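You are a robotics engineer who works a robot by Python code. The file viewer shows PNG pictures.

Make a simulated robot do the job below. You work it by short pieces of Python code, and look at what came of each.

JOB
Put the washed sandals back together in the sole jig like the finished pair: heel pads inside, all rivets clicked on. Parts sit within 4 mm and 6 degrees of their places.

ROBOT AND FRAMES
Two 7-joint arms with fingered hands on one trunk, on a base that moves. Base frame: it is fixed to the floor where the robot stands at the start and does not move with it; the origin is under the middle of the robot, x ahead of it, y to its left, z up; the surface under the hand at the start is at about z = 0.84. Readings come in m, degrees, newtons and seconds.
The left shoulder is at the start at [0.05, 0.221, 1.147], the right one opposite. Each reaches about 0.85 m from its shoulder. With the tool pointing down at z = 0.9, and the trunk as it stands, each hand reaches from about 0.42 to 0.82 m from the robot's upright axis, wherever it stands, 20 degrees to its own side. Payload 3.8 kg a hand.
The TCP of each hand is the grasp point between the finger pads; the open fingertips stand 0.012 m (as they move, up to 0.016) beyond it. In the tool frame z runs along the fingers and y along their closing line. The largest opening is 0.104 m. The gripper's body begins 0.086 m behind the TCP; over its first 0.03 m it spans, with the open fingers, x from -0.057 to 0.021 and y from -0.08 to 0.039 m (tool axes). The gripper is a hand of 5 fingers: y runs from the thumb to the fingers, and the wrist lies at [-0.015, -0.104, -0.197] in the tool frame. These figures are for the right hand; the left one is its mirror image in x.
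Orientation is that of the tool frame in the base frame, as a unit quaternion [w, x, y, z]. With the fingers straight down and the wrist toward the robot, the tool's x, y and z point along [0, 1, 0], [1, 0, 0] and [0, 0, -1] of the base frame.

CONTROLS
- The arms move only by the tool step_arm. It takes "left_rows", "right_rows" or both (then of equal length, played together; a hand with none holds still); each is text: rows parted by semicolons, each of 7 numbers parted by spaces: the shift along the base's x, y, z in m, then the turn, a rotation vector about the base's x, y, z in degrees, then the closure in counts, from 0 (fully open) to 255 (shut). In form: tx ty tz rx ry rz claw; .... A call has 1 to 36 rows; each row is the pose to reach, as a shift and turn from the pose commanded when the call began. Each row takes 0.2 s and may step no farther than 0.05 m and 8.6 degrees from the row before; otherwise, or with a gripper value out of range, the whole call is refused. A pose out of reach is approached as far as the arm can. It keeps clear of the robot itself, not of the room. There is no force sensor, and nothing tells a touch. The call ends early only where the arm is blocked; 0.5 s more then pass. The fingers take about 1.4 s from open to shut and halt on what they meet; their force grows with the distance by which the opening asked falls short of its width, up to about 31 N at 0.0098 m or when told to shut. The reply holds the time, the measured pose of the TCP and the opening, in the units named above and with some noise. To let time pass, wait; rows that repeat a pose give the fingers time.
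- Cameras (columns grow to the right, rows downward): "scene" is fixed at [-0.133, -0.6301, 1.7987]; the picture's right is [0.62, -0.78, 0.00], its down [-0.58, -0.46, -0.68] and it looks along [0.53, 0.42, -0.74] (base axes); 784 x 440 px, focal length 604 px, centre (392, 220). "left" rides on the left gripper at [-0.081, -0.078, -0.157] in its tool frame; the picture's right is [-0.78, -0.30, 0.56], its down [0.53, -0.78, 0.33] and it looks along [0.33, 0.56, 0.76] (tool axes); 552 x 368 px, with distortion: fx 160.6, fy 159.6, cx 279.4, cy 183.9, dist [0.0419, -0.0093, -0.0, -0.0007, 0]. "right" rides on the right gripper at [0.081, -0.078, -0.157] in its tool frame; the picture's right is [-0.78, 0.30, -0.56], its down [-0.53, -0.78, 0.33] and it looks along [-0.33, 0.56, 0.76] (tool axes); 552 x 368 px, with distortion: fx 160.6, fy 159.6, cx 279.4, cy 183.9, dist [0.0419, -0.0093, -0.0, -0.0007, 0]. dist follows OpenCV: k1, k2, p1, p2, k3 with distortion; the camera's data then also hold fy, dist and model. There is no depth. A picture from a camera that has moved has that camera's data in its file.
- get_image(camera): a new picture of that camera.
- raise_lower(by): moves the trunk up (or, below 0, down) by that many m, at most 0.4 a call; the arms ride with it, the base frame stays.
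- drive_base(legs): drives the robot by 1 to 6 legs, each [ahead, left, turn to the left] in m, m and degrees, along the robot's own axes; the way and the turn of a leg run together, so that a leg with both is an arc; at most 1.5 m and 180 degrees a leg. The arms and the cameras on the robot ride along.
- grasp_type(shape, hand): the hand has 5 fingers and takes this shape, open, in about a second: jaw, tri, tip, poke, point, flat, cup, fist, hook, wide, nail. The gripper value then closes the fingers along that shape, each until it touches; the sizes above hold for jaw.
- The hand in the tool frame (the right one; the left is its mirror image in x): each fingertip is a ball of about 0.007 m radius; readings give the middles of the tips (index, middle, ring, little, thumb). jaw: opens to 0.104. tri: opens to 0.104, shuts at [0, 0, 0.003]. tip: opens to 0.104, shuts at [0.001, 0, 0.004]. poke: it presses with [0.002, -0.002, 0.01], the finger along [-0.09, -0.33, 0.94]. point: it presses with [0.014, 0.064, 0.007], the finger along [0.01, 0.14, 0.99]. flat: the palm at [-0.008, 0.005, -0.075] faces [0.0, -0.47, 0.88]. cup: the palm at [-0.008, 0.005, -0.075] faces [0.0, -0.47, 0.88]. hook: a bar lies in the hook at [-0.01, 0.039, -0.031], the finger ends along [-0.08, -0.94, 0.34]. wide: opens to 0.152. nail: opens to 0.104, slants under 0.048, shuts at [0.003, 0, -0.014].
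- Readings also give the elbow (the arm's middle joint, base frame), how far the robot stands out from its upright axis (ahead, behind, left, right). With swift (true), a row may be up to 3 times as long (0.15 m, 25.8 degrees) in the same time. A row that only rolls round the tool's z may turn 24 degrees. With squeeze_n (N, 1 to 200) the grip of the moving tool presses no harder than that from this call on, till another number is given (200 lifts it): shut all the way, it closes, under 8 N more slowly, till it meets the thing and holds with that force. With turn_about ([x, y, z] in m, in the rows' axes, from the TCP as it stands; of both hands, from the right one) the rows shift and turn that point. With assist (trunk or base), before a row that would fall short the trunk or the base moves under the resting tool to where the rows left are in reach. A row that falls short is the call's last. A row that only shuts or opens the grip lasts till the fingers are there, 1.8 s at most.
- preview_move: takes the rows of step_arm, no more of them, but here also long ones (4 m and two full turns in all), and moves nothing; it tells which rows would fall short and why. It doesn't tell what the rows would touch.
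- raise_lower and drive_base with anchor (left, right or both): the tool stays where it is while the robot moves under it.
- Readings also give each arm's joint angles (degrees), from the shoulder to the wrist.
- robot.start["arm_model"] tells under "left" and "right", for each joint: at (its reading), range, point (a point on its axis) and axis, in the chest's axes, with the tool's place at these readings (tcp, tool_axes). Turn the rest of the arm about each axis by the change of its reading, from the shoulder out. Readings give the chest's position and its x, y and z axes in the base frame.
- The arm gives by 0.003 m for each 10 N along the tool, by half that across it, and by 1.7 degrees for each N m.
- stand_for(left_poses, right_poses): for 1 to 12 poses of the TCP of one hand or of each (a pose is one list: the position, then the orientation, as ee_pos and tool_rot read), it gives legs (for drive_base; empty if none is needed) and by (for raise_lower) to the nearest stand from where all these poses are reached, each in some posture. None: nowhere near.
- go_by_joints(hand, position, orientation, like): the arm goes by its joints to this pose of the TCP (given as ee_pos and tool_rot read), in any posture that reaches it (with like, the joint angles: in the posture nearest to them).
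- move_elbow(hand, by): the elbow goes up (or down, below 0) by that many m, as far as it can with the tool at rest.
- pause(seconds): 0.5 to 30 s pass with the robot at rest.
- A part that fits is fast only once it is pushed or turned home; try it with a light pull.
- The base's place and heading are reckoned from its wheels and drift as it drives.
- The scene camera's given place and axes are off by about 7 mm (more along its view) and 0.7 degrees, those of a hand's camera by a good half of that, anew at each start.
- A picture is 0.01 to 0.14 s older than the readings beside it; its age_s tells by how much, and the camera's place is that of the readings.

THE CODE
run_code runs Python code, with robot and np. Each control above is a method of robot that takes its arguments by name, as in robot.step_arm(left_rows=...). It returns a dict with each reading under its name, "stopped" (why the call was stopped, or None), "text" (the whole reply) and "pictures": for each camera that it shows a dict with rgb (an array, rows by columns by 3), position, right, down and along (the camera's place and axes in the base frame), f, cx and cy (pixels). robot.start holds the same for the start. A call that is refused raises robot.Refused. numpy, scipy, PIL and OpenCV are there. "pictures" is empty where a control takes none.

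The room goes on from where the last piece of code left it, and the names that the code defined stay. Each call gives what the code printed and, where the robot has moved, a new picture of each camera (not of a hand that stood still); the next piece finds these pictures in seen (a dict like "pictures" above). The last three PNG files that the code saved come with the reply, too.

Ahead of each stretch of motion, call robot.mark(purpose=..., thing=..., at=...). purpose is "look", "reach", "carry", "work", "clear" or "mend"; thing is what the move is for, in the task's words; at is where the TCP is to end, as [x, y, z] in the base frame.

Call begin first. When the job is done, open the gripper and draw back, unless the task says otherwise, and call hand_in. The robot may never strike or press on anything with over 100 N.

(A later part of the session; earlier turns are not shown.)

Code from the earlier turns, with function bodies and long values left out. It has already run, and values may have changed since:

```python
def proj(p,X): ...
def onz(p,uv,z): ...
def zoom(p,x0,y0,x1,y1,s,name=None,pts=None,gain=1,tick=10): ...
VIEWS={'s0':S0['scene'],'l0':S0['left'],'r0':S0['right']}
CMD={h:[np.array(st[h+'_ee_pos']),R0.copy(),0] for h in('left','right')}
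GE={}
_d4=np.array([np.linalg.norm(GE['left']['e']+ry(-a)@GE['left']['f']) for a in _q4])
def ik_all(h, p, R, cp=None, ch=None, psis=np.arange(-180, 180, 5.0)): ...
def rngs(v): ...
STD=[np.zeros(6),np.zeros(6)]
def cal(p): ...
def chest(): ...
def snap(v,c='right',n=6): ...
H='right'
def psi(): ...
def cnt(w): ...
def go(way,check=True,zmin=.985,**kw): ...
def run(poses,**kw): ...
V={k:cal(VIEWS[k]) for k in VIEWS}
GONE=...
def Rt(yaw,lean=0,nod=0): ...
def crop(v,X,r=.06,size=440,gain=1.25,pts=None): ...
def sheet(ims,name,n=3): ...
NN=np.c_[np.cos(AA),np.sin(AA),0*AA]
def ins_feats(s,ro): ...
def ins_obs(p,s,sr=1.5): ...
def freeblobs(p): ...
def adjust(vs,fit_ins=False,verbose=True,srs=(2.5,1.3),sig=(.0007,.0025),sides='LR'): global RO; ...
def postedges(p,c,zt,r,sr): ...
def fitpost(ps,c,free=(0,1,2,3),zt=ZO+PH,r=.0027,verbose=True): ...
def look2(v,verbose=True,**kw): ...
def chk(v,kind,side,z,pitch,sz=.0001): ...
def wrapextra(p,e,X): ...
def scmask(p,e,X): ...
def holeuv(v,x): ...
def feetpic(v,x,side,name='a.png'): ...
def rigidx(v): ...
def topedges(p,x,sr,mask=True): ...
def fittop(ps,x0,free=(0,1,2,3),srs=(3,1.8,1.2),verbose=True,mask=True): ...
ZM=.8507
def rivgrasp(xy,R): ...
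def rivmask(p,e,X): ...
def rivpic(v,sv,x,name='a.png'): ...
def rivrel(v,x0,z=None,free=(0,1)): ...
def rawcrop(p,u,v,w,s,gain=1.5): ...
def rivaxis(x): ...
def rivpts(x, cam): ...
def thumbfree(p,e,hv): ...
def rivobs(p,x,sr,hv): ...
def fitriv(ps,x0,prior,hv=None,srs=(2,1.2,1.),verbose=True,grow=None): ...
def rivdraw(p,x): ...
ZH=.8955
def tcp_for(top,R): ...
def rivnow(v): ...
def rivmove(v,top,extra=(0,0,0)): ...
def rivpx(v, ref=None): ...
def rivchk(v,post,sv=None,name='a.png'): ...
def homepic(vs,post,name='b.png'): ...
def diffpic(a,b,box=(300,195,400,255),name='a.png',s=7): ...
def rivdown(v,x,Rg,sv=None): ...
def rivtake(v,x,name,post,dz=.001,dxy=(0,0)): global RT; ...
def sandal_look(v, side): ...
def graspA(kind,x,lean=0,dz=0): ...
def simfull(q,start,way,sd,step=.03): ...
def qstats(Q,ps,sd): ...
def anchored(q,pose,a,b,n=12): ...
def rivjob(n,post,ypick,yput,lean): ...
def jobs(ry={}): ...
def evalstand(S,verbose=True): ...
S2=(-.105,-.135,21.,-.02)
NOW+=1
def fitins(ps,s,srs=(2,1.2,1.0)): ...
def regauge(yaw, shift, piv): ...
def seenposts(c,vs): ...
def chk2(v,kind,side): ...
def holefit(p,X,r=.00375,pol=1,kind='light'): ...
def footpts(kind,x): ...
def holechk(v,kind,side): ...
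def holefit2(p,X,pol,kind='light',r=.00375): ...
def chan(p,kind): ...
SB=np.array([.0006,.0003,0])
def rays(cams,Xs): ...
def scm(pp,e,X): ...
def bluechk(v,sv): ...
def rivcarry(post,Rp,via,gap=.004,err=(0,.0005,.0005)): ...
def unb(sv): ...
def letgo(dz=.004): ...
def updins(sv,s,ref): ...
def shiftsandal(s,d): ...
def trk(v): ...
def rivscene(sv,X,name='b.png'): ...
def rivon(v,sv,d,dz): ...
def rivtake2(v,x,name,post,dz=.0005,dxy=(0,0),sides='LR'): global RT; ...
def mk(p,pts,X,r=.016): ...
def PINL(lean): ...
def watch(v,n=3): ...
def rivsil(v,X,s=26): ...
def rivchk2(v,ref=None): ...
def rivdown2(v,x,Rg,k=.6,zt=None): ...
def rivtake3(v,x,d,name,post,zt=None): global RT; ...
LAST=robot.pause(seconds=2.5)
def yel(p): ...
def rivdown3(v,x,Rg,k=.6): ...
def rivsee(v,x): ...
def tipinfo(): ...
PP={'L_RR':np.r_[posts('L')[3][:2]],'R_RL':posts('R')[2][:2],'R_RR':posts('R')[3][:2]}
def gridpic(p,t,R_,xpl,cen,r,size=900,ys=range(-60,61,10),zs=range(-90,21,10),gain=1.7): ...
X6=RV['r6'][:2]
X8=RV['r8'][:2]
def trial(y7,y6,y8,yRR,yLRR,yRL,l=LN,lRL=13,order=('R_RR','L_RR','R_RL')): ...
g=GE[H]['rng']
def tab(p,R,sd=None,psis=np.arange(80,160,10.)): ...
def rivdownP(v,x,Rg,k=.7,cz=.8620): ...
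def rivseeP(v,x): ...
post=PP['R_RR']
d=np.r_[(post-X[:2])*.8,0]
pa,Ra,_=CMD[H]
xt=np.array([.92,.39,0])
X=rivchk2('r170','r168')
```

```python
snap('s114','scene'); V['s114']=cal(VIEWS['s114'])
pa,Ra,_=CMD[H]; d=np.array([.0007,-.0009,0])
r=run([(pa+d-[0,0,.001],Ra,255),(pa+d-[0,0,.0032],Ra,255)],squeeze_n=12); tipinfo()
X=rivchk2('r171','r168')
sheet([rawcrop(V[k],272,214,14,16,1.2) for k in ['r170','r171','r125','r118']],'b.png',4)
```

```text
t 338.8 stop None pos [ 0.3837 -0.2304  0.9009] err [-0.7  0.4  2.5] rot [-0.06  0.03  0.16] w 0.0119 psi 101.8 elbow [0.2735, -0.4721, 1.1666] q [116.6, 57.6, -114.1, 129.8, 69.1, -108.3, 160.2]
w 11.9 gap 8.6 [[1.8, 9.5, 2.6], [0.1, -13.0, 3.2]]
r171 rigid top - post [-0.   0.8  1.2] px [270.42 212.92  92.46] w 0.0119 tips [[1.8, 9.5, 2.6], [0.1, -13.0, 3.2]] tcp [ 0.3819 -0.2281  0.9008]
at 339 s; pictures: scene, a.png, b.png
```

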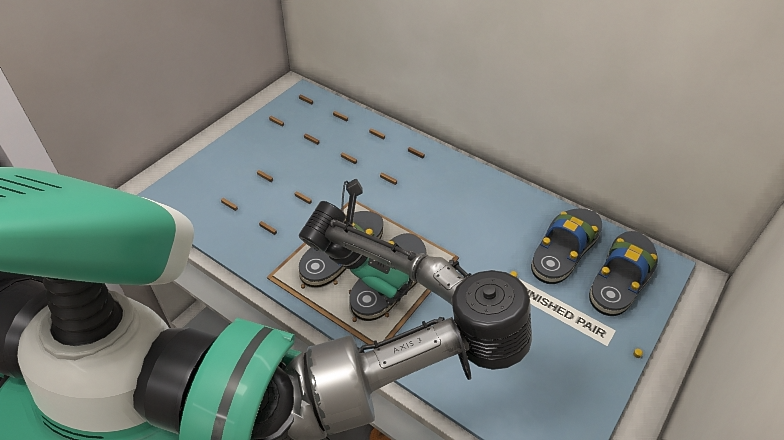

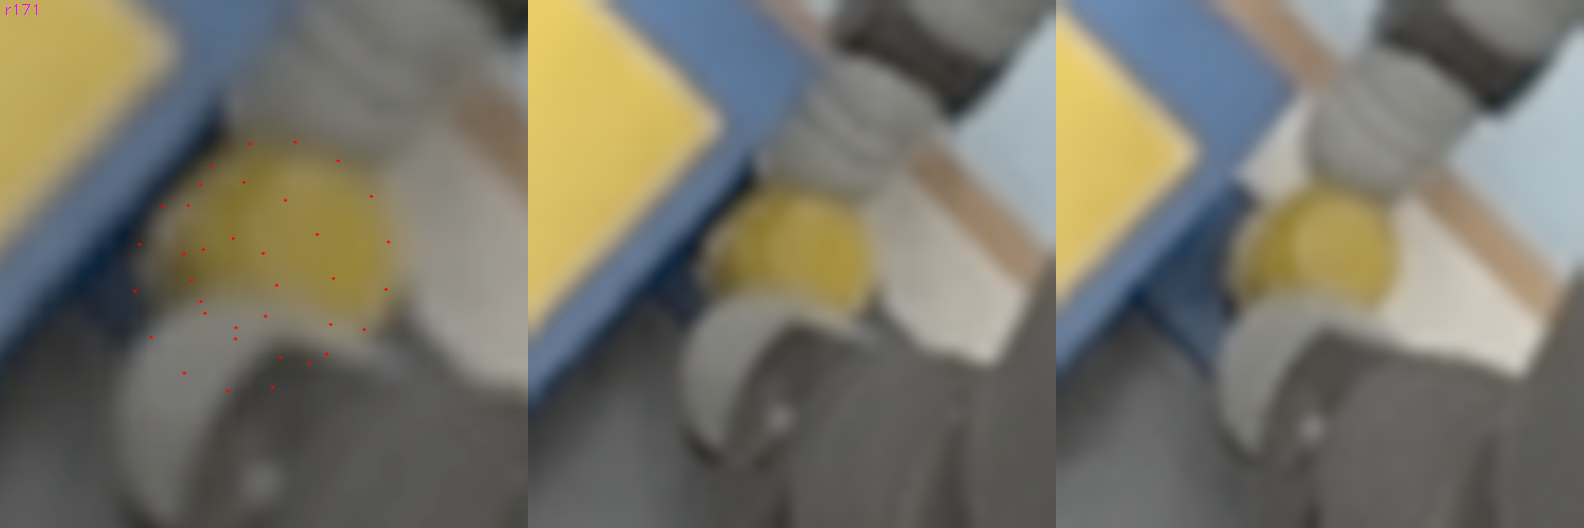

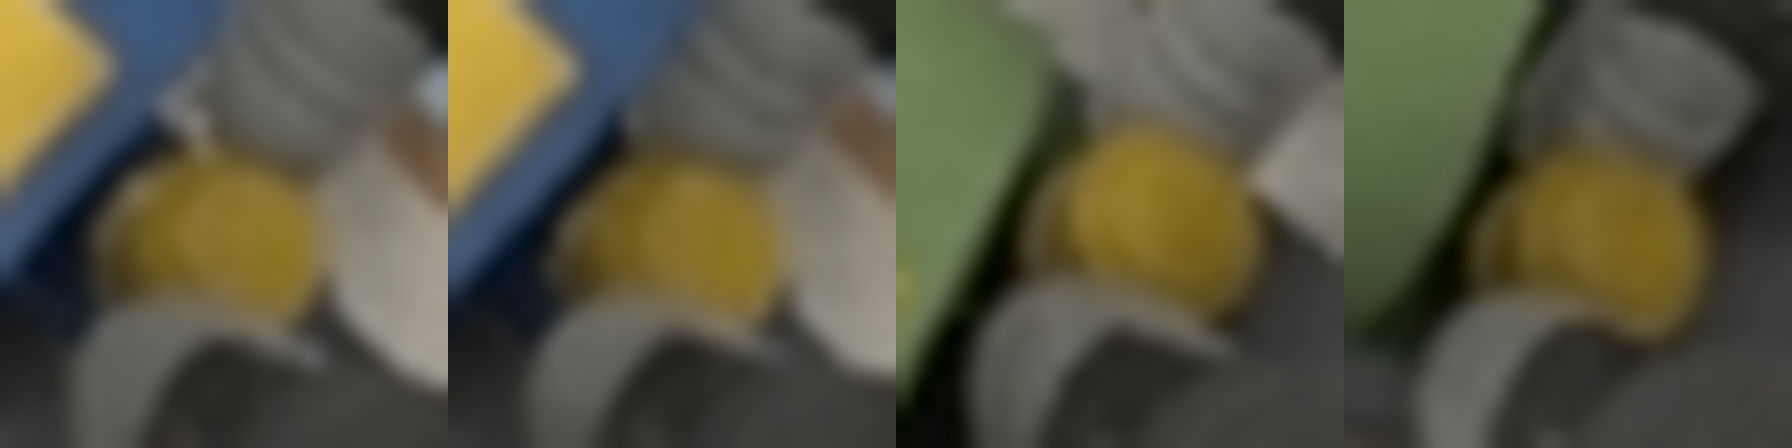

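```python
pa,Ra,_=CMD[H]; d=np.array([-.0002,-.0003,0])
r=run([(pa+d-[0,0,.002],Ra,255),(pa+d-[0,0,.0043],Ra,255)]); tipinfo()
X=rivchk2('r172','r171'); snap('s115','scene'); V['s115']=cal(VIEWS['s115'])
sheet([rawcrop(V[k],272,214,14,16,1.2) for k in ['r171','r172','r125','r118']],'b.png',4)
```

```text
t 339.7 stop None pos [ 0.3843 -0.2305  0.8972] err [0.1 0.6 3.1] rot [-0.04 -0.08  0.16] w 0.012 psi 101.8 elbow [0.2729, -0.4761, 1.1653] q [116.2, 57.6, -114.3, 129.7, 68.5, -108.0, 160.3]
w 12.0 gap 8.5 [[0.9, 9.5, 2.8], [0.1, -13.0, 3.2]]
r172 rigid top - post [ 0.7  0.8 -1.2] px [270.95 212.64 108.25] w 0.012 tips [[0.9, 9.5, 2.8], [0.1, -13.0, 3.2]] tcp [ 0.3826 -0.2281  0.8983]
at 340 s; pictures: scene, a.png, b.png
```

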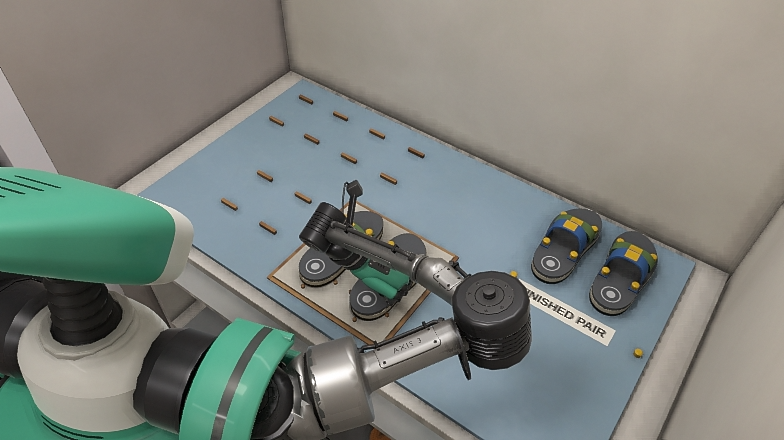

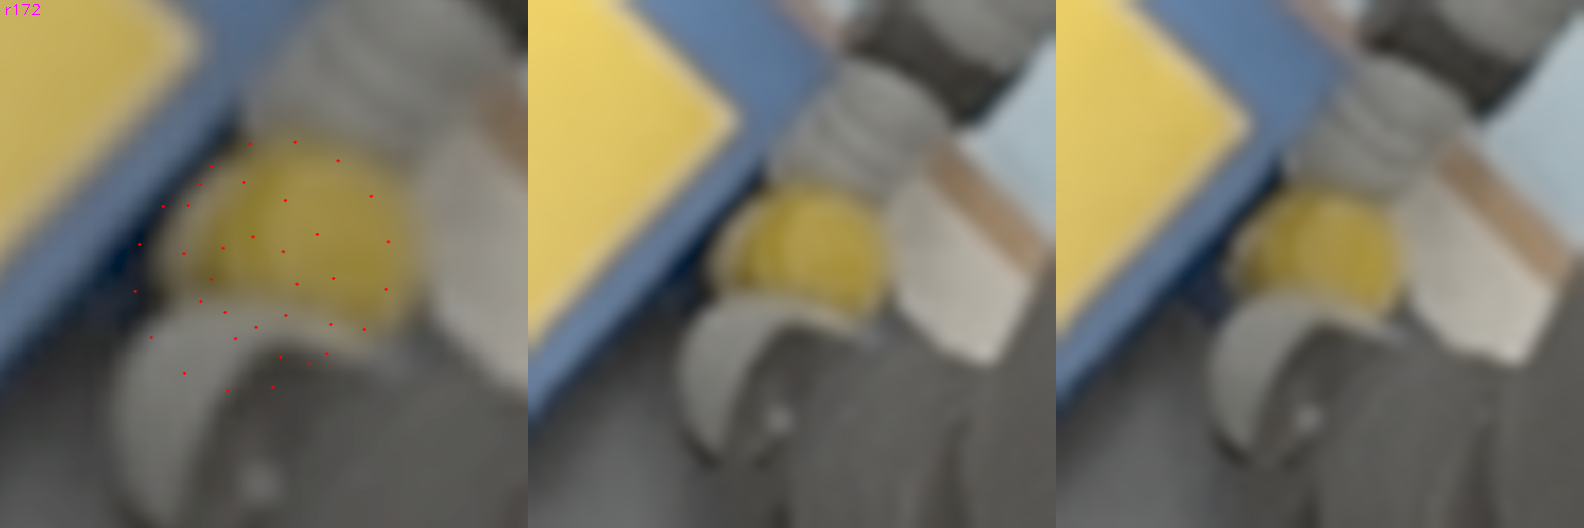

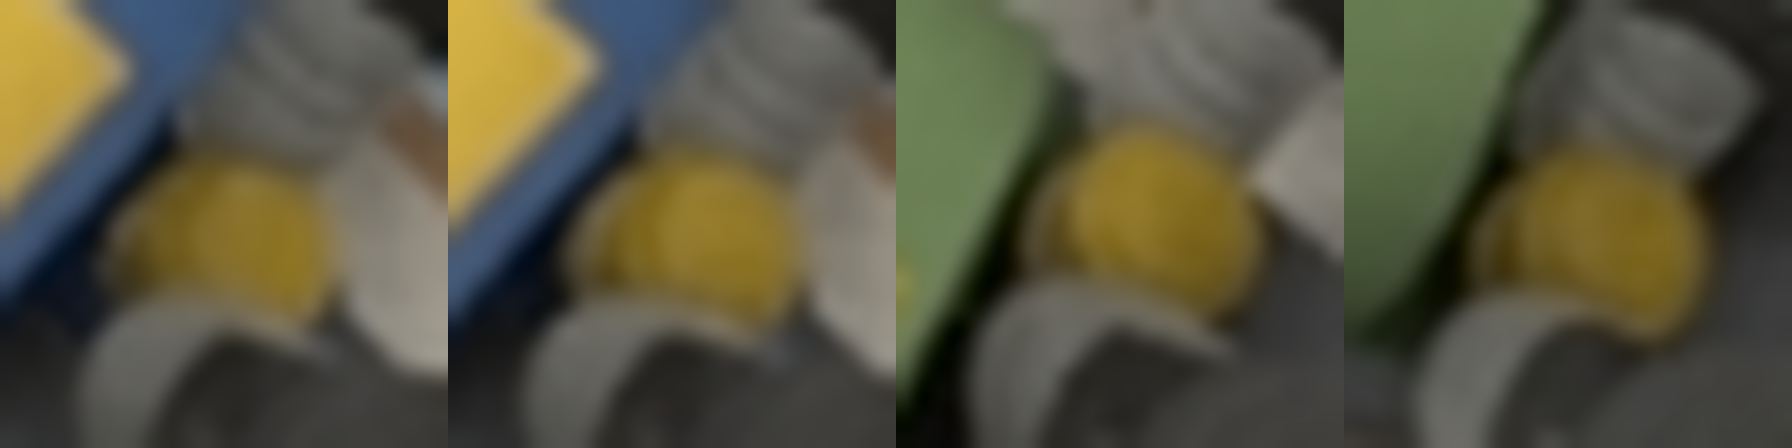

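```python
Xh=np.r_[post,ZH]
a=[rivsil(k,Xh) for k in ('r170','r171','r172')]
pa,Ra,_=CMD[H]
robot.mark(purpose='work',thing='rivet',at=np.round(pa+[0,0,.0095],3).tolist())
r=run([(pa+[-.0003,0,.005],Ra,255),(pa+[-.0003,0,.0095],Ra,255)],squeeze_n=4); tipinfo()
X=rivchk2('r173','r172'); snap('s116','scene'); V['s116']=cal(VIEWS['s116'])
sheet(a+[rivsil('r173',Xh)],'b.png',4)
diffpic('s115','s116',(335,225,445,330),'c.png',6)
```

```text
r170 model extents [262.8 208.6] [277.  222.6] top [271.32 214.61]
r171 model extents [263.4 208.8] [277.8 223. ] top [272.06 214.85]
r172 model extents [264.5 208.6] [279.1 223. ] top [273.28 214.75]
t 340.5 stop None pos [ 0.3842 -0.2312  0.9036] err [ 0.3 -0.1  0. ] rot [0.02 0.17 0.17] w 0.0111 psi 101.5 elbow [0.2729, -0.4759, 1.1665] q [116.8, 58.1, -113.6, 130.0, 69.3, -108.7, 159.7]
w 11.1 gap 10.7 [[0.4, 10.9, 3.7], [-0.5, -13.8, 3.0]]
r173 rigid top - post [0.5 0.3 2.4] px [270.55 214.04  95.89] w 0.0111 tips [[0.4, 10.9, 3.7], [-0.5, -13.8, 3.0]] tcp [ 0.3824 -0.2286  0.9019]
r173 model extents [263.2 209.8] [277.5 223.9] top [271.74 215.8 ]
at 340 s; pictures: scene, right, a.png, c.png
```

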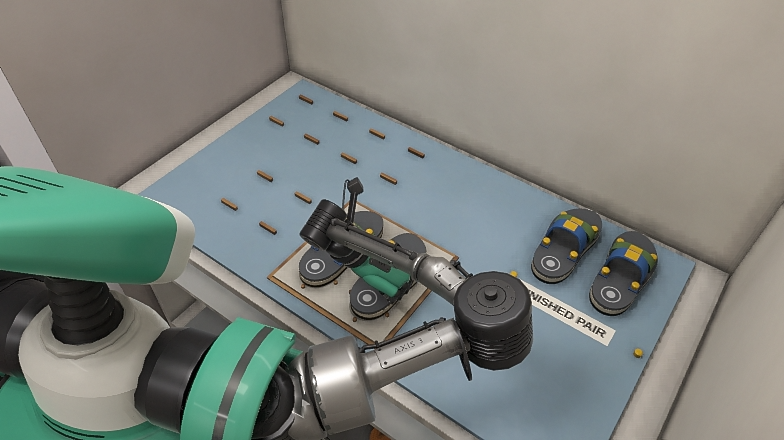

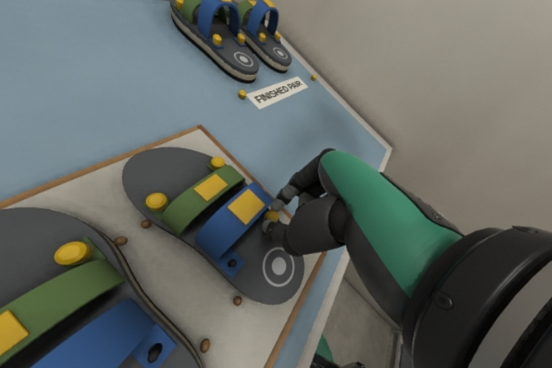

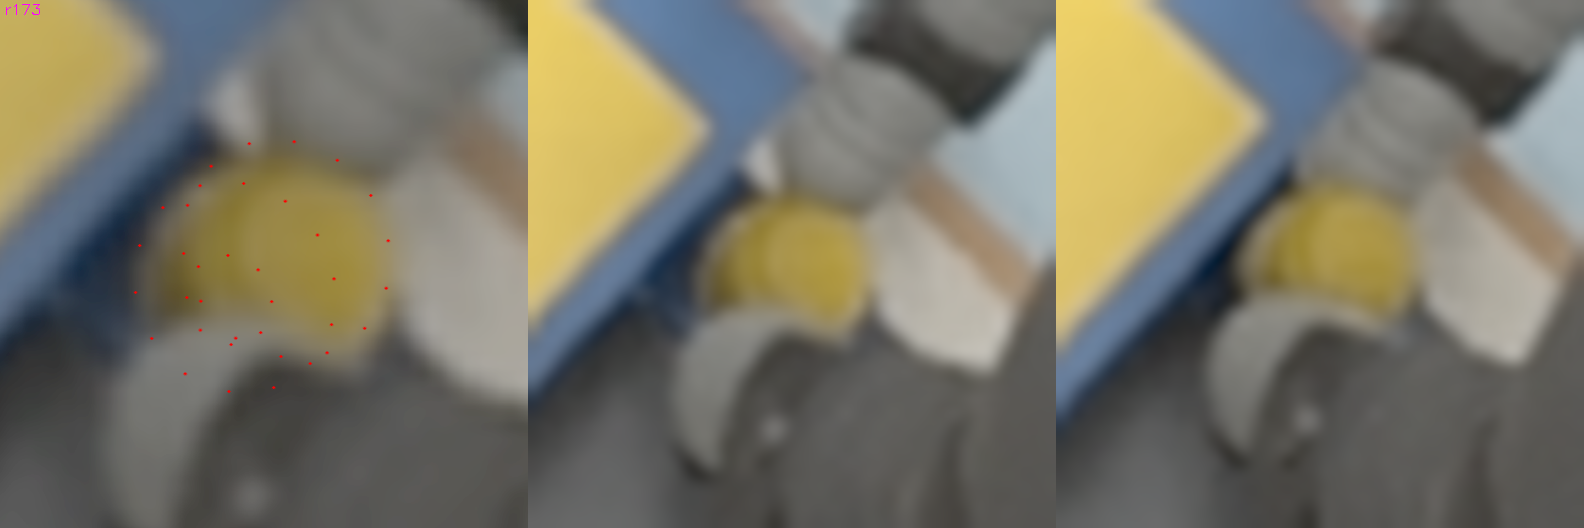

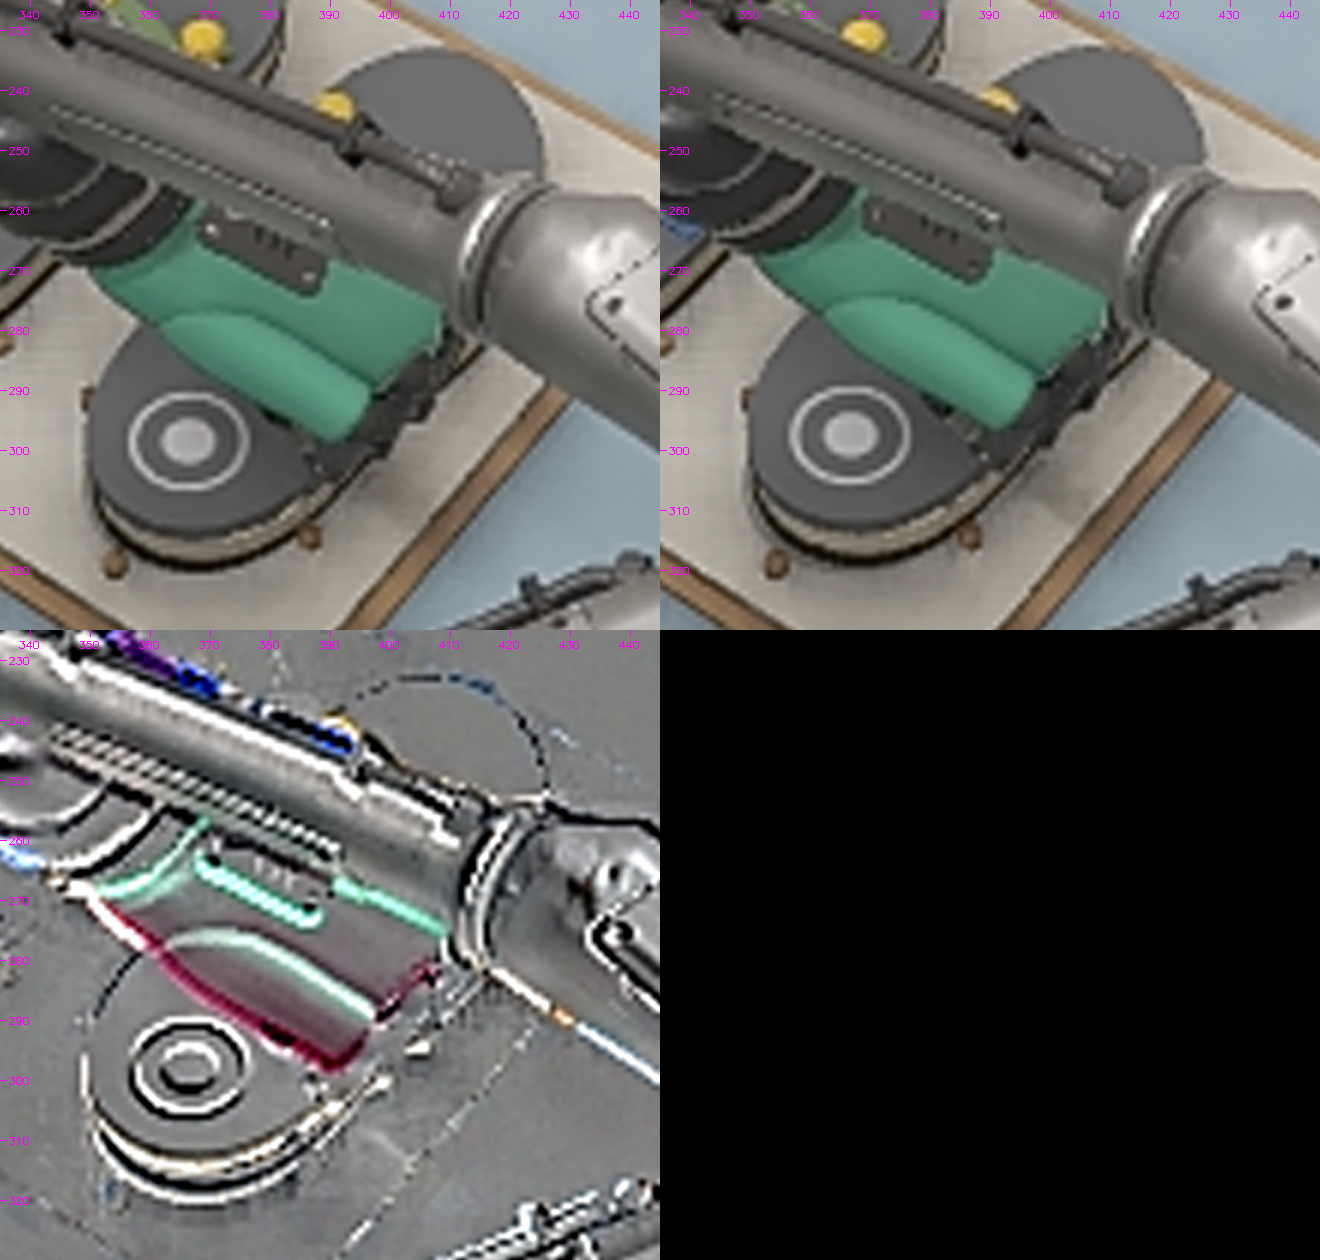

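```python
letgo(.0045); tipinfo(); GONE.add('r7')
snap('r174',n=8); p=trk('r174'); snap('s117','scene'); V['s117']=cal(VIEWS['s117'])
sheet([rivsil('r172',Xh),rivsil('r174',Xh)],'b.png',2)
d=updins('s117','R','s114')
cp,ch=chest()
for dz in (-.1,0,.1,.2):
    for k,(yaw,l) in (('R_RL',(-74,14)),('L_RR',(-68,10))):
        s=[a for a in ik_all(H,np.r_[PP[k],.9],Rt(yaw,l),cp+[0,0,dz],ch,psis=np.arange(60,160,2.)) if a[1][5]<0 and a[1][0]>20]
        if s: b=max(s,key=lambda a:np.minimum(a[1]-g[:,0],g[:,1]-a[1]).min()); print(dz,k,b[0],b[1].round(0),b[2].round(2))
        else: print(dz,k,'none')
for dxy in ((-.05,0),(0,.05),(-.05,.05),(-.08,.08)):
    for k,(yaw,l) in (('R_RL',(-74,14)),('L_RR',(-68,10))):
        s=[a for a in ik_all(H,np.r_[PP[k],.9],Rt(yaw,l),cp+[*dxy,0],ch,psis=np.arange(60,160,2.)) if a[1][5]<0 and a[1][0]>20]
        if s: b=max(s,key=lambda a:np.minimum(a[1]-g[:,0],g[:,1]-a[1]).min()); print(dxy,k,b[0],b[1].round(0),b[2].round(2))
        else: print(dxy,k,'none')
print(LAST['trunk travel left (down, up)'],LAST['stands out'],LAST['left_ee_pos'],LAST['left_elbow'],LAST["right joints allow a turn about the tool's z of"])
```

```text
t 341.2 stop None pos [ 0.3845 -0.2301  0.9003] err [0.6 1.  1.2] rot [-0.04 -0.08  0.16] w 0.0129 psi 101.5 elbow [0.2729, -0.4726, 1.1672] q [116.3, 58.1, -113.8, 130.0, 68.7, -108.5, 159.9]
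t 342.7 stop None pos [ 0.3839 -0.2334  0.9   ] err [ 0.  -2.3  0.9] rot [-0.06  0.03  0.16] w 0.0233 psi 101.4 elbow [0.2719, -0.4748, 1.168] q [116.3, 58.1, -113.8, 130.0, 68.6, -108.4, 159.9]
w 23.3 gap 24.9 [[0.0, 18.5, 4.3], [0.4, -20.4, 3.4]]
r174 [7, 130] ['pL_FR', 'pR_FL', 'pR_RL'] [-2.6  2.9 -1.5  8.3 10.6 12.4] tcp [ 0.3829 -0.2298  0.9002] fk [ 0.3839 -0.2334  0.9   ]
med 0.117  [-0.0392  0.    ]
r172 model extents [264.5 208.6] [279.1 223. ] top [273.28 214.75]
r174 model extents [263.1 210.3] [277.6 224.6] top [271.87 216.44]
R shift [ 0.2  -0.27] -0.04
-0.1 R_RL 142.0 [ 159.   25. -141.  121.  107.  -88.  166.] [ 0.21 -0.36  1.25]
-0.1 L_RR 144.0 [ 153.   16. -135.  111.  112.  -88.  159.] [ 0.22 -0.31  1.24]
0 R_RL none
0 L_RR 150.0 [ 145.    8. -143.  112.  108.  -75.  168.] [ 0.24 -0.26  1.32]
0.1 R_RL 86.0 [  82.   44.  -95.  117.   52. -115.  172.] [ 0.3  -0.41  1.15]
0.1 L_RR 90.0 [  88.   31. -100.  107.   59. -112.  169.] [ 0.31 -0.34  1.17]
0.2 R_RL 76.0 [  62.   40.  -87.  106.   34. -110.  167.] [ 0.27 -0.4   1.17]
0.2 L_RR 80.0 [  70.   28.  -95.   96.   42. -108.  165.] [ 0.29 -0.34  1.19]
(-0.05, 0) R_RL 102.0 [ 110.   43. -108.  113.   71. -110.  166.] [ 0.26 -0.41  1.16]
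(-0.05, 0) L_RR 110.0 [ 115.   30. -113.  103.   79. -104.  162.] [ 0.26 -0.34  1.19]
(0, 0.05) R_RL 98.0 [ 109.   55. -106.  129.   69. -114.  170.] [ 0.28 -0.41  1.15]
(0, 0.05) L_RR 102.0 [ 111.   41. -107.  120.   75. -111.  168.] [ 0.31 -0.34  1.16]
(-0.05, 0.05) R_RL 104.0 [ 116.   52. -115.  120.   69. -106.  164.] [ 0.24 -0.4   1.17]
(-0.05, 0.05) L_RR 110.0 [ 119.   39. -117.  111.   77. -103.  161.] [ 0.26 -0.34  1.19]
(-0.08, 0.08) R_RL 108.0 [ 123.   55. -123.  117.   69. -100.  158.] [ 0.19 -0.39  1.18]
(-0.08, 0.08) L_RR 114.0 [ 124.   42. -124.  110.   77.  -97.  156.] [ 0.22 -0.32  1.21]
[-0.207, 0.249] [0.433, 0.367, 0.358, 0.524] [-0.1927, 0.1257, 0.6516] [-0.3511, -0.0007, 0.9554] [10.0, -40.0]
at 343 s; pictures: scene, right, b.png
```

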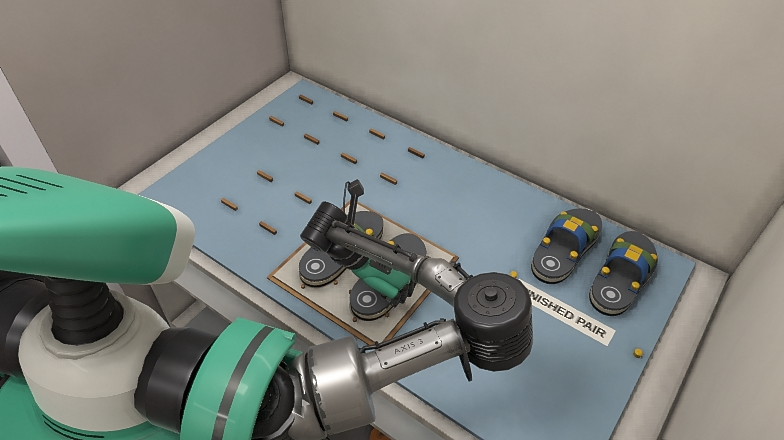

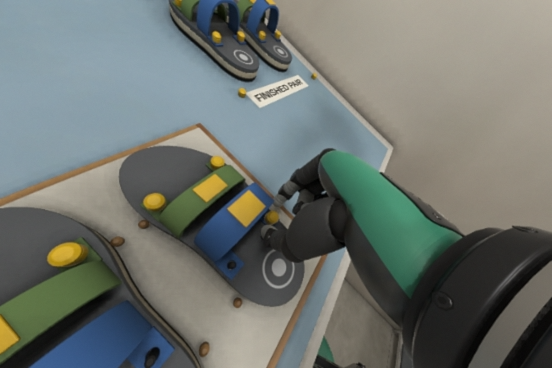

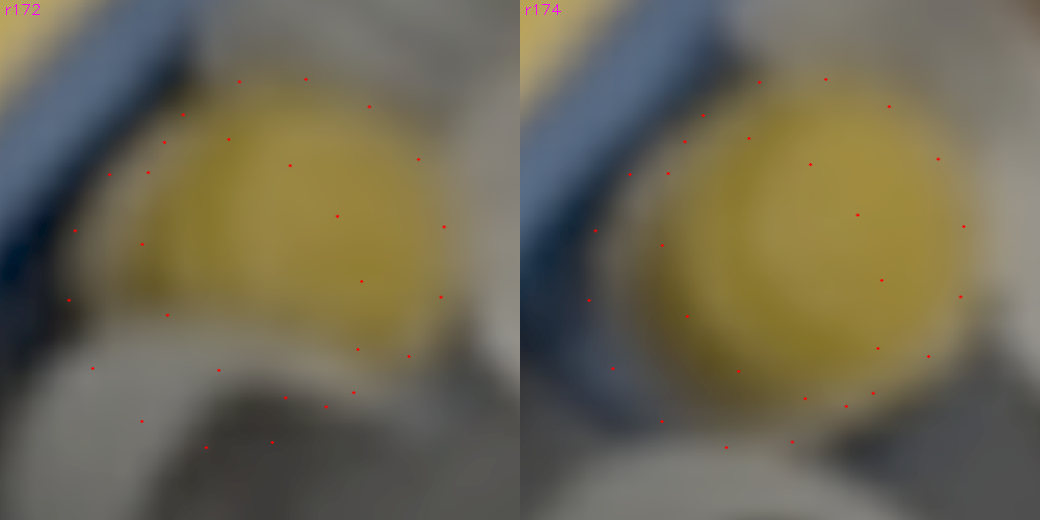

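```python
shiftsandal('R',np.array([.0002,-.00027,0,0]+[0]*(len(d)-4))); PP['R_RL']=PP['R_RL']+[.0002,-.0003]
print(_d4[0],STD,NOW,S2,SB)
p=V['s117']
sheet([zoom(p,590,270,730,410,6,None,gain=1.3),zoom(p,490,200,630,340,6,None,gain=1.3)],'a.png',2)
```

```text
0.6227761960562107 [array([-8.52687025e-05,  2.61082834e-03,  1.43646631e-07, -6.37931631e-05,
        1.37174948e-04,  6.41084489e-03]), array([ 1.27487382e-04, -3.07838898e-03, -1.78910175e-04, -1.11243454e-04,
        4.34471932e-05, -2.07360057e-03]), array([ 0.00025739, -0.00213463,  0.        ,  0.        ,  0.        ,
       -0.00349066]), array([0., 0., 0., 0., 0., 0.])] 3 (-0.105, -0.135, 21.0, -0.02) [0.0006 0.0003 0.    ]
at 343 s; pictures: a.png
```

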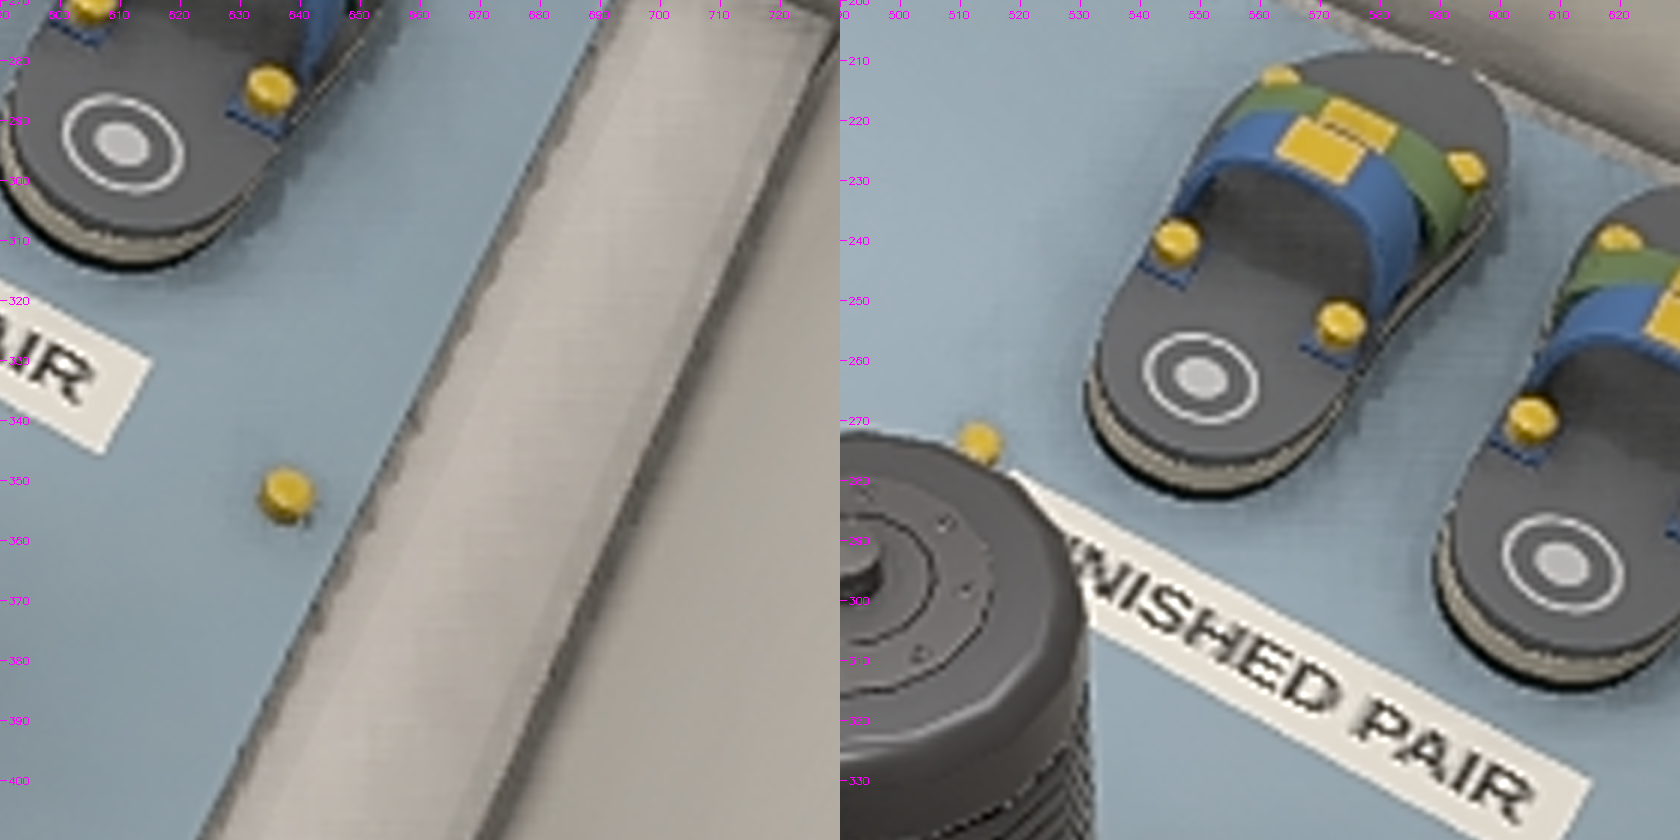

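```python
p=unb('s117')
print('bench edge',onz(p,np.array([[709,321.],[692,357],[678,390]]),.849).round(3)); print('r8',onz(p,np.array([638,351.8]),ZM+.009).round(4),'r6',onz(p,np.array([513.3,273.5]),ZM+.009).round(4))
print('heel',onz(p,np.array([[533,258.],[534,267],[540,273],[550,276.5]]),.879).round(3))
cp,ch=chest(); print('shoulder',(cp+ch@GE[H]['S']).round(3))
def best(P_,R_,sd,psis=np.arange(60,160,4.)):
    s=[a for a in ik_all(H,P_,R_,*sd,psis=psis) if a[1][5]<0 and a[1][0]>0]
    ok=[a for a in s if np.minimum(a[1]-g[:,0],g[:,1]-a[1]).min()>3]
    if not s: return 'none'
    b=max(s,key=lambda a:np.minimum(a[1]-g[:,0],g[:,1]-a[1]).min())
    return f"m {np.minimum(b[1]-g[:,0],g[:,1]-b[1]).min():.0f} psi {b[0]:.0f} q {b[1].round(0)} ok [{rngs([a[0] for a in ok]) if ok else ''}] d {np.linalg.norm(b[3]-sd[0]-sd[1]@GE[H]['S']):.3f}"
for dxy in ((0,0),(-.035,0),(-.03,.04),(-.045,.02),(0,.08)):
    sd=(cp+[*dxy,0],ch); print(dxy)
    print('  r8',best(np.r_[X8,.862],Rt(-80,10),sd)); print('  RL',best(np.r_[PP['R_RL'],.897],Rt(-73,13),sd)); print('  LRR',best(np.r_[PP['L_RR'],.897],Rt(-66,10),sd))
```

```text
bench edge [[ 0.724 -0.714  0.849]
 [ 0.629 -0.716  0.849]
 [ 0.551 -0.72   0.849]]
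r8 [ 0.5703 -0.6366  0.8597] r6 [ 0.5805 -0.3746  0.8597]
heel [[ 0.623 -0.39   0.879]
 [ 0.605 -0.403  0.879]
 [ 0.599 -0.419  0.879]
 [ 0.604 -0.438  0.879]]
shoulder [ 0.028 -0.319  1.124]
(0, 0)
  r8 m 41 psi 96 q [ 76.  85. -76.  74.  52. -74. 102.] ok [60..104] d 0.531
  RL none
  LRR m 4 psi 148 q [ 144.    9. -142.  113.  105.  -76.  168.] ok [104..104 144..148] d 0.394
(-0.035, 0)
  r8 m 44 psi 100 q [ 97.  77. -99.  62.  57. -71. 100.] ok [60..116] d 0.563
  RL m 4 psi 104 q [ 113.   43. -111.  116.   73. -108.  168.] ok [100..108] d 0.381
  LRR m 9 psi 108 q [ 114.   31. -112.  107.   78. -105.  163.] ok [100..148] d 0.418
(-0.03, 0.04)
  r8 m 48 psi 100 q [ 94.  78. -97.  56.  58. -67.  94.] ok [60..116] d 0.575
  RL m 6 psi 104 q [ 116.   51. -114.  122.   71. -107.  166.] ok [100..116] d 0.354
  LRR m 9 psi 108 q [ 116.   38. -114.  114.   76. -105.  163.] ok [100..140] d 0.387
(-0.045, 0.02)
  r8 m 47 psi 100 q [ 94.  74. -97.  54.  58. -68.  95.] ok [60..120] d 0.580
  RL m 7 psi 104 q [ 114.   47. -112.  117.   71. -107.  165.] ok [100..128] d 0.377
  LRR m 10 psi 108 q [ 115.   34. -113.  108.   76. -105.  161.] ok [100..144] d 0.411
(0, 0.08)
  r8 m 51 psi 100 q [ 90.  84. -93.  59.  58. -64.  91.] ok [60..108] d 0.569
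  RL m 5 psi 100 q [ 115.   61. -113.  132.   67. -110.  166.] ok [100..108] d 0.308
  LRR m 6 psi 104 q [ 115.   47. -113.  125.   73. -108.  166.] ok [100..124] d 0.338
at 343 s; pictures: none, as the robot has not moved
```

```python
sd2=(cp+[-.055,.025,0],ch)
for yw in (-85,-95,-105): print(yw,best(np.r_[X6,.862],Rt(yw,10),sd2))
print('r8',best(np.r_[X8,.862],Rt(-80,10),sd2)); print('RL',best(np.r_[PP['R_RL'],.897],Rt(-74,13),sd2))
pa,Ra,ga=CMD[H]
pe=np.array([.392,-.275,.94])
robot.mark(purpose='clear',thing='rivet',at=pe.tolist())
r=go([(pa+[-.001,0,.016],Ra,cnt(.025),.012),(pe,Rt(-70,10),cnt(.025),.03)],check=False,squeeze_n=10)
snap('r175',n=8); p=trk('r175'); snap('s118','scene'); V['s118']=cal(VIEWS['s118'])
```

```text
-85 m 29 psi 108 q [ 106.   51. -114.   64.   65.  -86.  126.] ok [60..128] d 0.557
-95 m 26 psi 112 q [ 106.   46. -117.   56.   71.  -89.  132.] ok [60..132] d 0.575
-105 m 23 psi 116 q [ 105.   39. -120.   46.   78.  -92.  136.] ok [60..136] d 0.595
r8 m 46 psi 92 q [ 83.  71. -79.  48.  53. -69.  90.] ok [60..124] d 0.591
RL m 8 psi 104 q [ 114.   47. -112.  115.   71. -107.  164.] ok [100..132] d 0.385
t 344.1 stop None pos [ 0.3898 -0.2755  0.9412] err [-2.2 -0.5  1.2] rot [0.3  0.02 0.39] w 0.0242 psi 98.4 elbow [0.2424, -0.5172, 1.1705] q [121.6, 67.7, -112.4, 132.0, 69.8, -112.0, 152.9]
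r175 [0, 190] ['pR_FR', 'pR_RR'] [  0.4   0.3  -1.2 -13.9  -0.8  11.3] tcp [ 0.3895 -0.2739  0.9405] fk [ 0.3898 -0.2755  0.9412]
med 0.088  [-0.0392  0.    ]
at 344 s; pictures: scene, right
```

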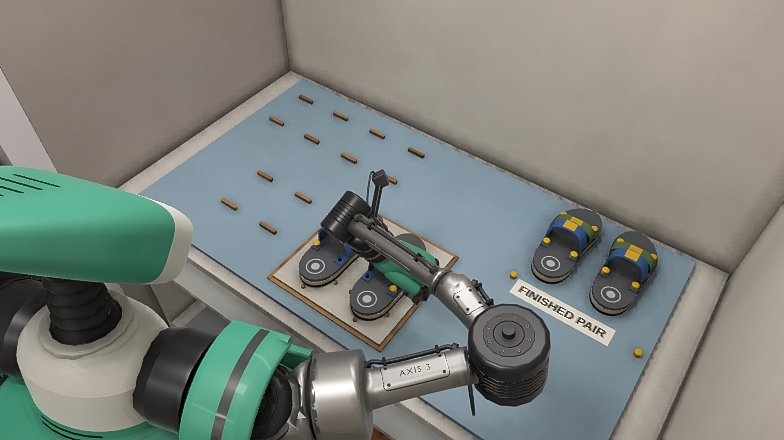

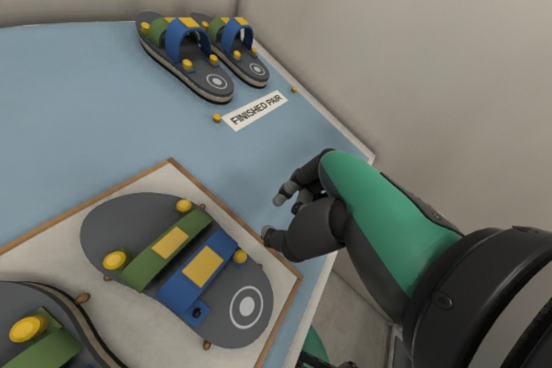

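```python
robot.mark(purpose='reach',thing='rivet',at=[round(X6[0],3),round(X6[1],3),.863])
r=robot.drive_base(legs=[[-.0425,.043,0]],anchor='right'); LAST.update({k:v for k,v in r.items() if k!='pictures'})
print(r['stopped'],r['t'],r['robot x, y, heading'],r['right_ee_pos'],r['right_elbow'],r['right_joint angles'],psi(),r['chest position']); print(r['text'][:200])
snap('r176',n=8); p=trk('r176'); snap('s119','scene'); V['s119']=cal(VIEWS['s119']); print(CMD[H][0])
```

```text
None 346.1 [-0.1567, -0.1108, 21.1] [0.3902, -0.2759, 0.9415] [0.1823, -0.4972, 1.1649] [120.8, 69.4, -112.4, 122.4, 64.8, -107.8, 142.1] 97.6 [-0.1448, -0.1039, 1.1339]
t: 346.1
left_ee_pos: [-0.2489, 0.1511, 0.6512]
left_tool_rot: [-0.337, 0.084, 0.893, -0.286]
left_grip_width: 0.1037
left_shape: jaw
left_fingertips: [[-0.0062, 0.0583, 0.0026], [0.0114, 0.0592, 0.00
r176 [0, 190] ['pR_FR', 'pR_RR'] [  0.3   0.3  -1.  -13.4  -0.6  10.3] tcp [ 0.3899 -0.2744  0.9406] fk [ 0.3902 -0.2759  0.9415]
med 0.084  [-0.0392  0.    ]
[ 0.392 -0.275  0.94 ]
at 346 s; pictures: scene, left
```

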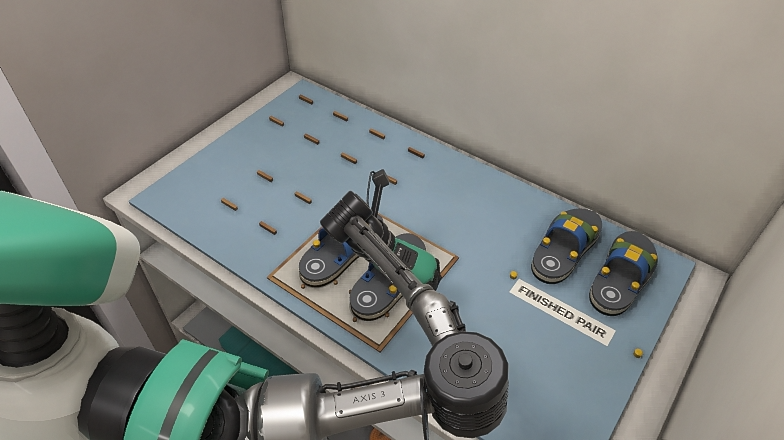

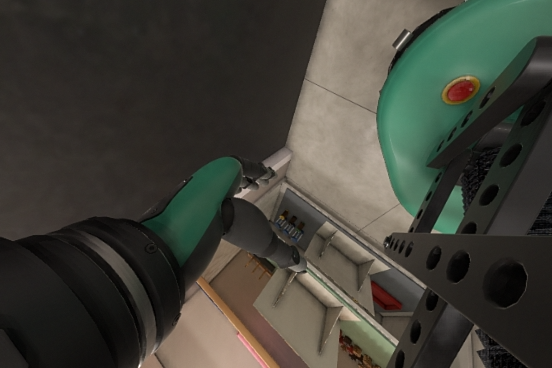

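```python
X6=np.array([.5815,-.3748]); Rg=Rt(-95,10); ph=rivgrasp(X6,Rg)+[0,0,.02]
way=[(np.array([.52,-.345,.925]),Rt(-88,10),cnt(.025),.04),(ph+[-.006,.002,.006],Rg,cnt(.025),.03),(ph,Rg,cnt(.025),.012)]
Q,ps=simfull(LAST['right_joint angles'],CMD[H][:2],way,chest()); print(qstats(Q,ps,chest()))
r=go(way,check=False); tipinfo()
snap('r177',n=10); p=trk('r177'); snap('s120','scene'); V['s120']=cal(VIEWS['s120'])
x=rivrel('r177',np.r_[X6,ZM+.0089])
U=proj(p,np.vstack([x[:3]+NN*.007,x[:3]-[0,0,.009]+NN*.007]))[::2]
sheet([crop(p,x[:3]-[0,0,.004],r=.06,size=672,gain=1.4,pts=U),crop(V['s120'],x[:3],r=.07,size=672,gain=1.4)],'a.png',2)
```

```text
{'m': np.float64(7.874478835200762), 'j': np.int64(6), 'ez': np.float64(1.1417360641346936), 'ew': np.float64(0.22872967458640064), 'ww': np.float64(0.44384485935651385), 'dmax': np.float64(0.5727082809091755), 'dmin': np.float64(0.367653507645417), 'q': array([ 106.,   46., -114.,   57.,   69.,  -92.,  131.])}
t 348.2 stop None pos [ 0.5794 -0.3753  0.8856] err [-0.6 -0.6  2.3] rot [0.29 0.12 0.42] w 0.0242 psi 106.8 elbow [0.2452, -0.4026, 1.1384] q [105.2, 47.5, -111.5, 57.9, 67.8, -92.7, 130.2]
w 24.2 gap 24.9 [[0.0, 18.5, 4.3], [0.4, -20.4, 3.4]]
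r177 [0, 0] [] [0. 0. 0. 0. 0. 0.] tcp [ 0.5785 -0.3756  0.8846] fk [ 0.5794 -0.3753  0.8856]
med 0.0  [-0.0392  0.    ]
top [ 0.581  -0.3747  0.8596  0.007 ] [22] med 0.09
rivet top in tool [-1.8 -0.9 25.1] px [264.76 219.51] tips [[0.0, 18.5, 4.3], [0.4, -20.4, 3.4]] tcp z 0.8846
at 348 s; pictures: scene, right, a.png
```

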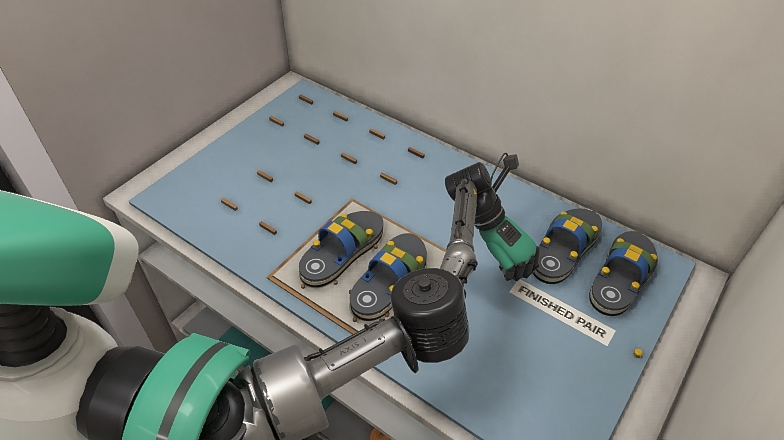

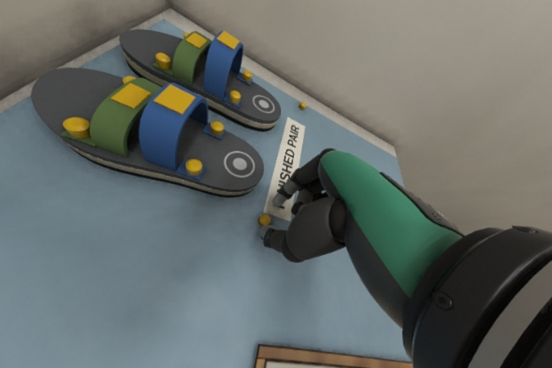

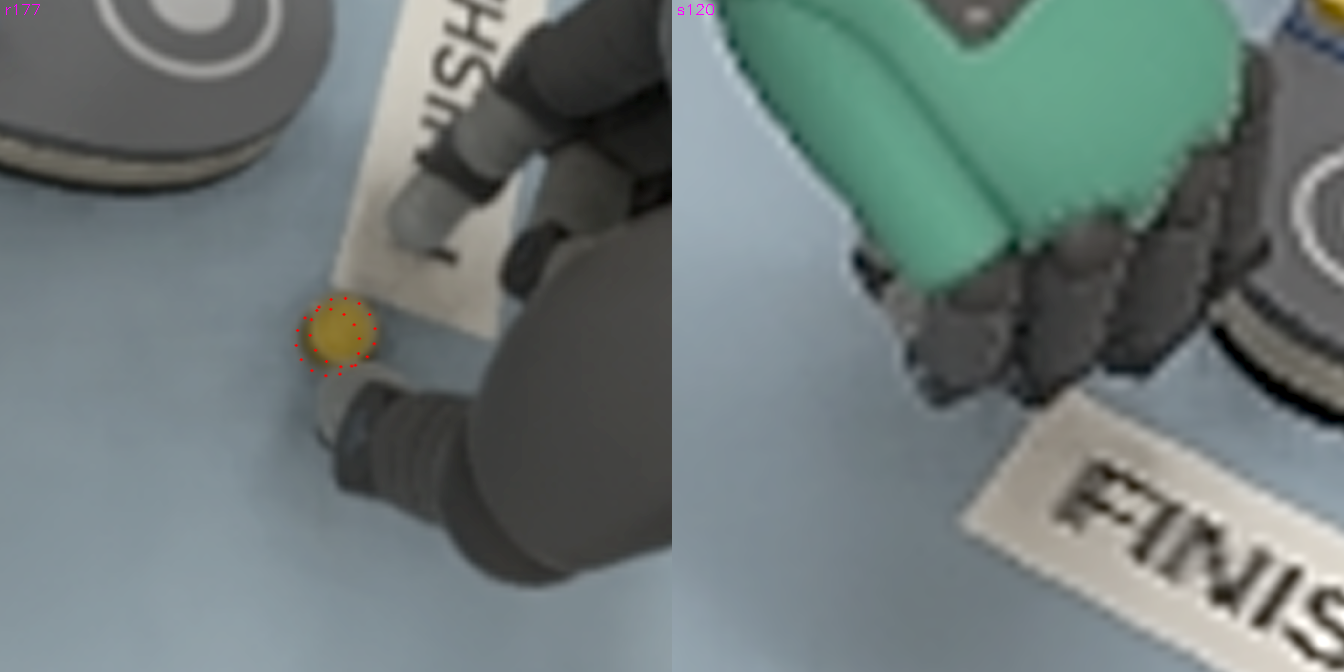

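```python
robot.mark(purpose='reach',thing='rivet',at=np.round(rivgrasp(x,Rg),3).tolist())
x,d=rivdownP('r177',x,Rg,k=.8,cz=.8612)
```

```text
err [-1.6 -0.9  1.3] meanerr [-0.0003  0.0005  0.001 ]
t 349.1 stop None pos [ 0.5791 -0.3757  0.8638] err [-1.7 -1.8  2.6] rot [ 0.4  -0.01  0.43] w 0.0243 psi 107.5 elbow [0.2461, -0.399, 1.131] q [102.5, 46.8, -111.2, 56.8, 67.4, -90.7, 131.2]
w 24.3 gap 24.9 [[0.0, 18.5, 4.3], [0.4, -20.4, 3.4]]
r177d [0, 0] [] [0. 0. 0. 0. 0. 0.] tcp [ 0.5795 -0.3758  0.864 ] fk [ 0.5791 -0.3757  0.8638]
med 0.0  [-0.0392  0.    ]
top [ 0.5813 -0.3762  0.8596  0.007 ] [28] med 0.11
rivet top in tool [1.1 0.2 4.7] px [272.03 214.42] tips [[0.0, 18.5, 4.3], [0.4, -20.4, 3.4]] tcp z 0.864
rivet - pinch point [ 0.4 -0.3 -0.6] across 0.4 along 0.2 tcp over mat 13.3
at 349 s; pictures: scene, right, a.png
```

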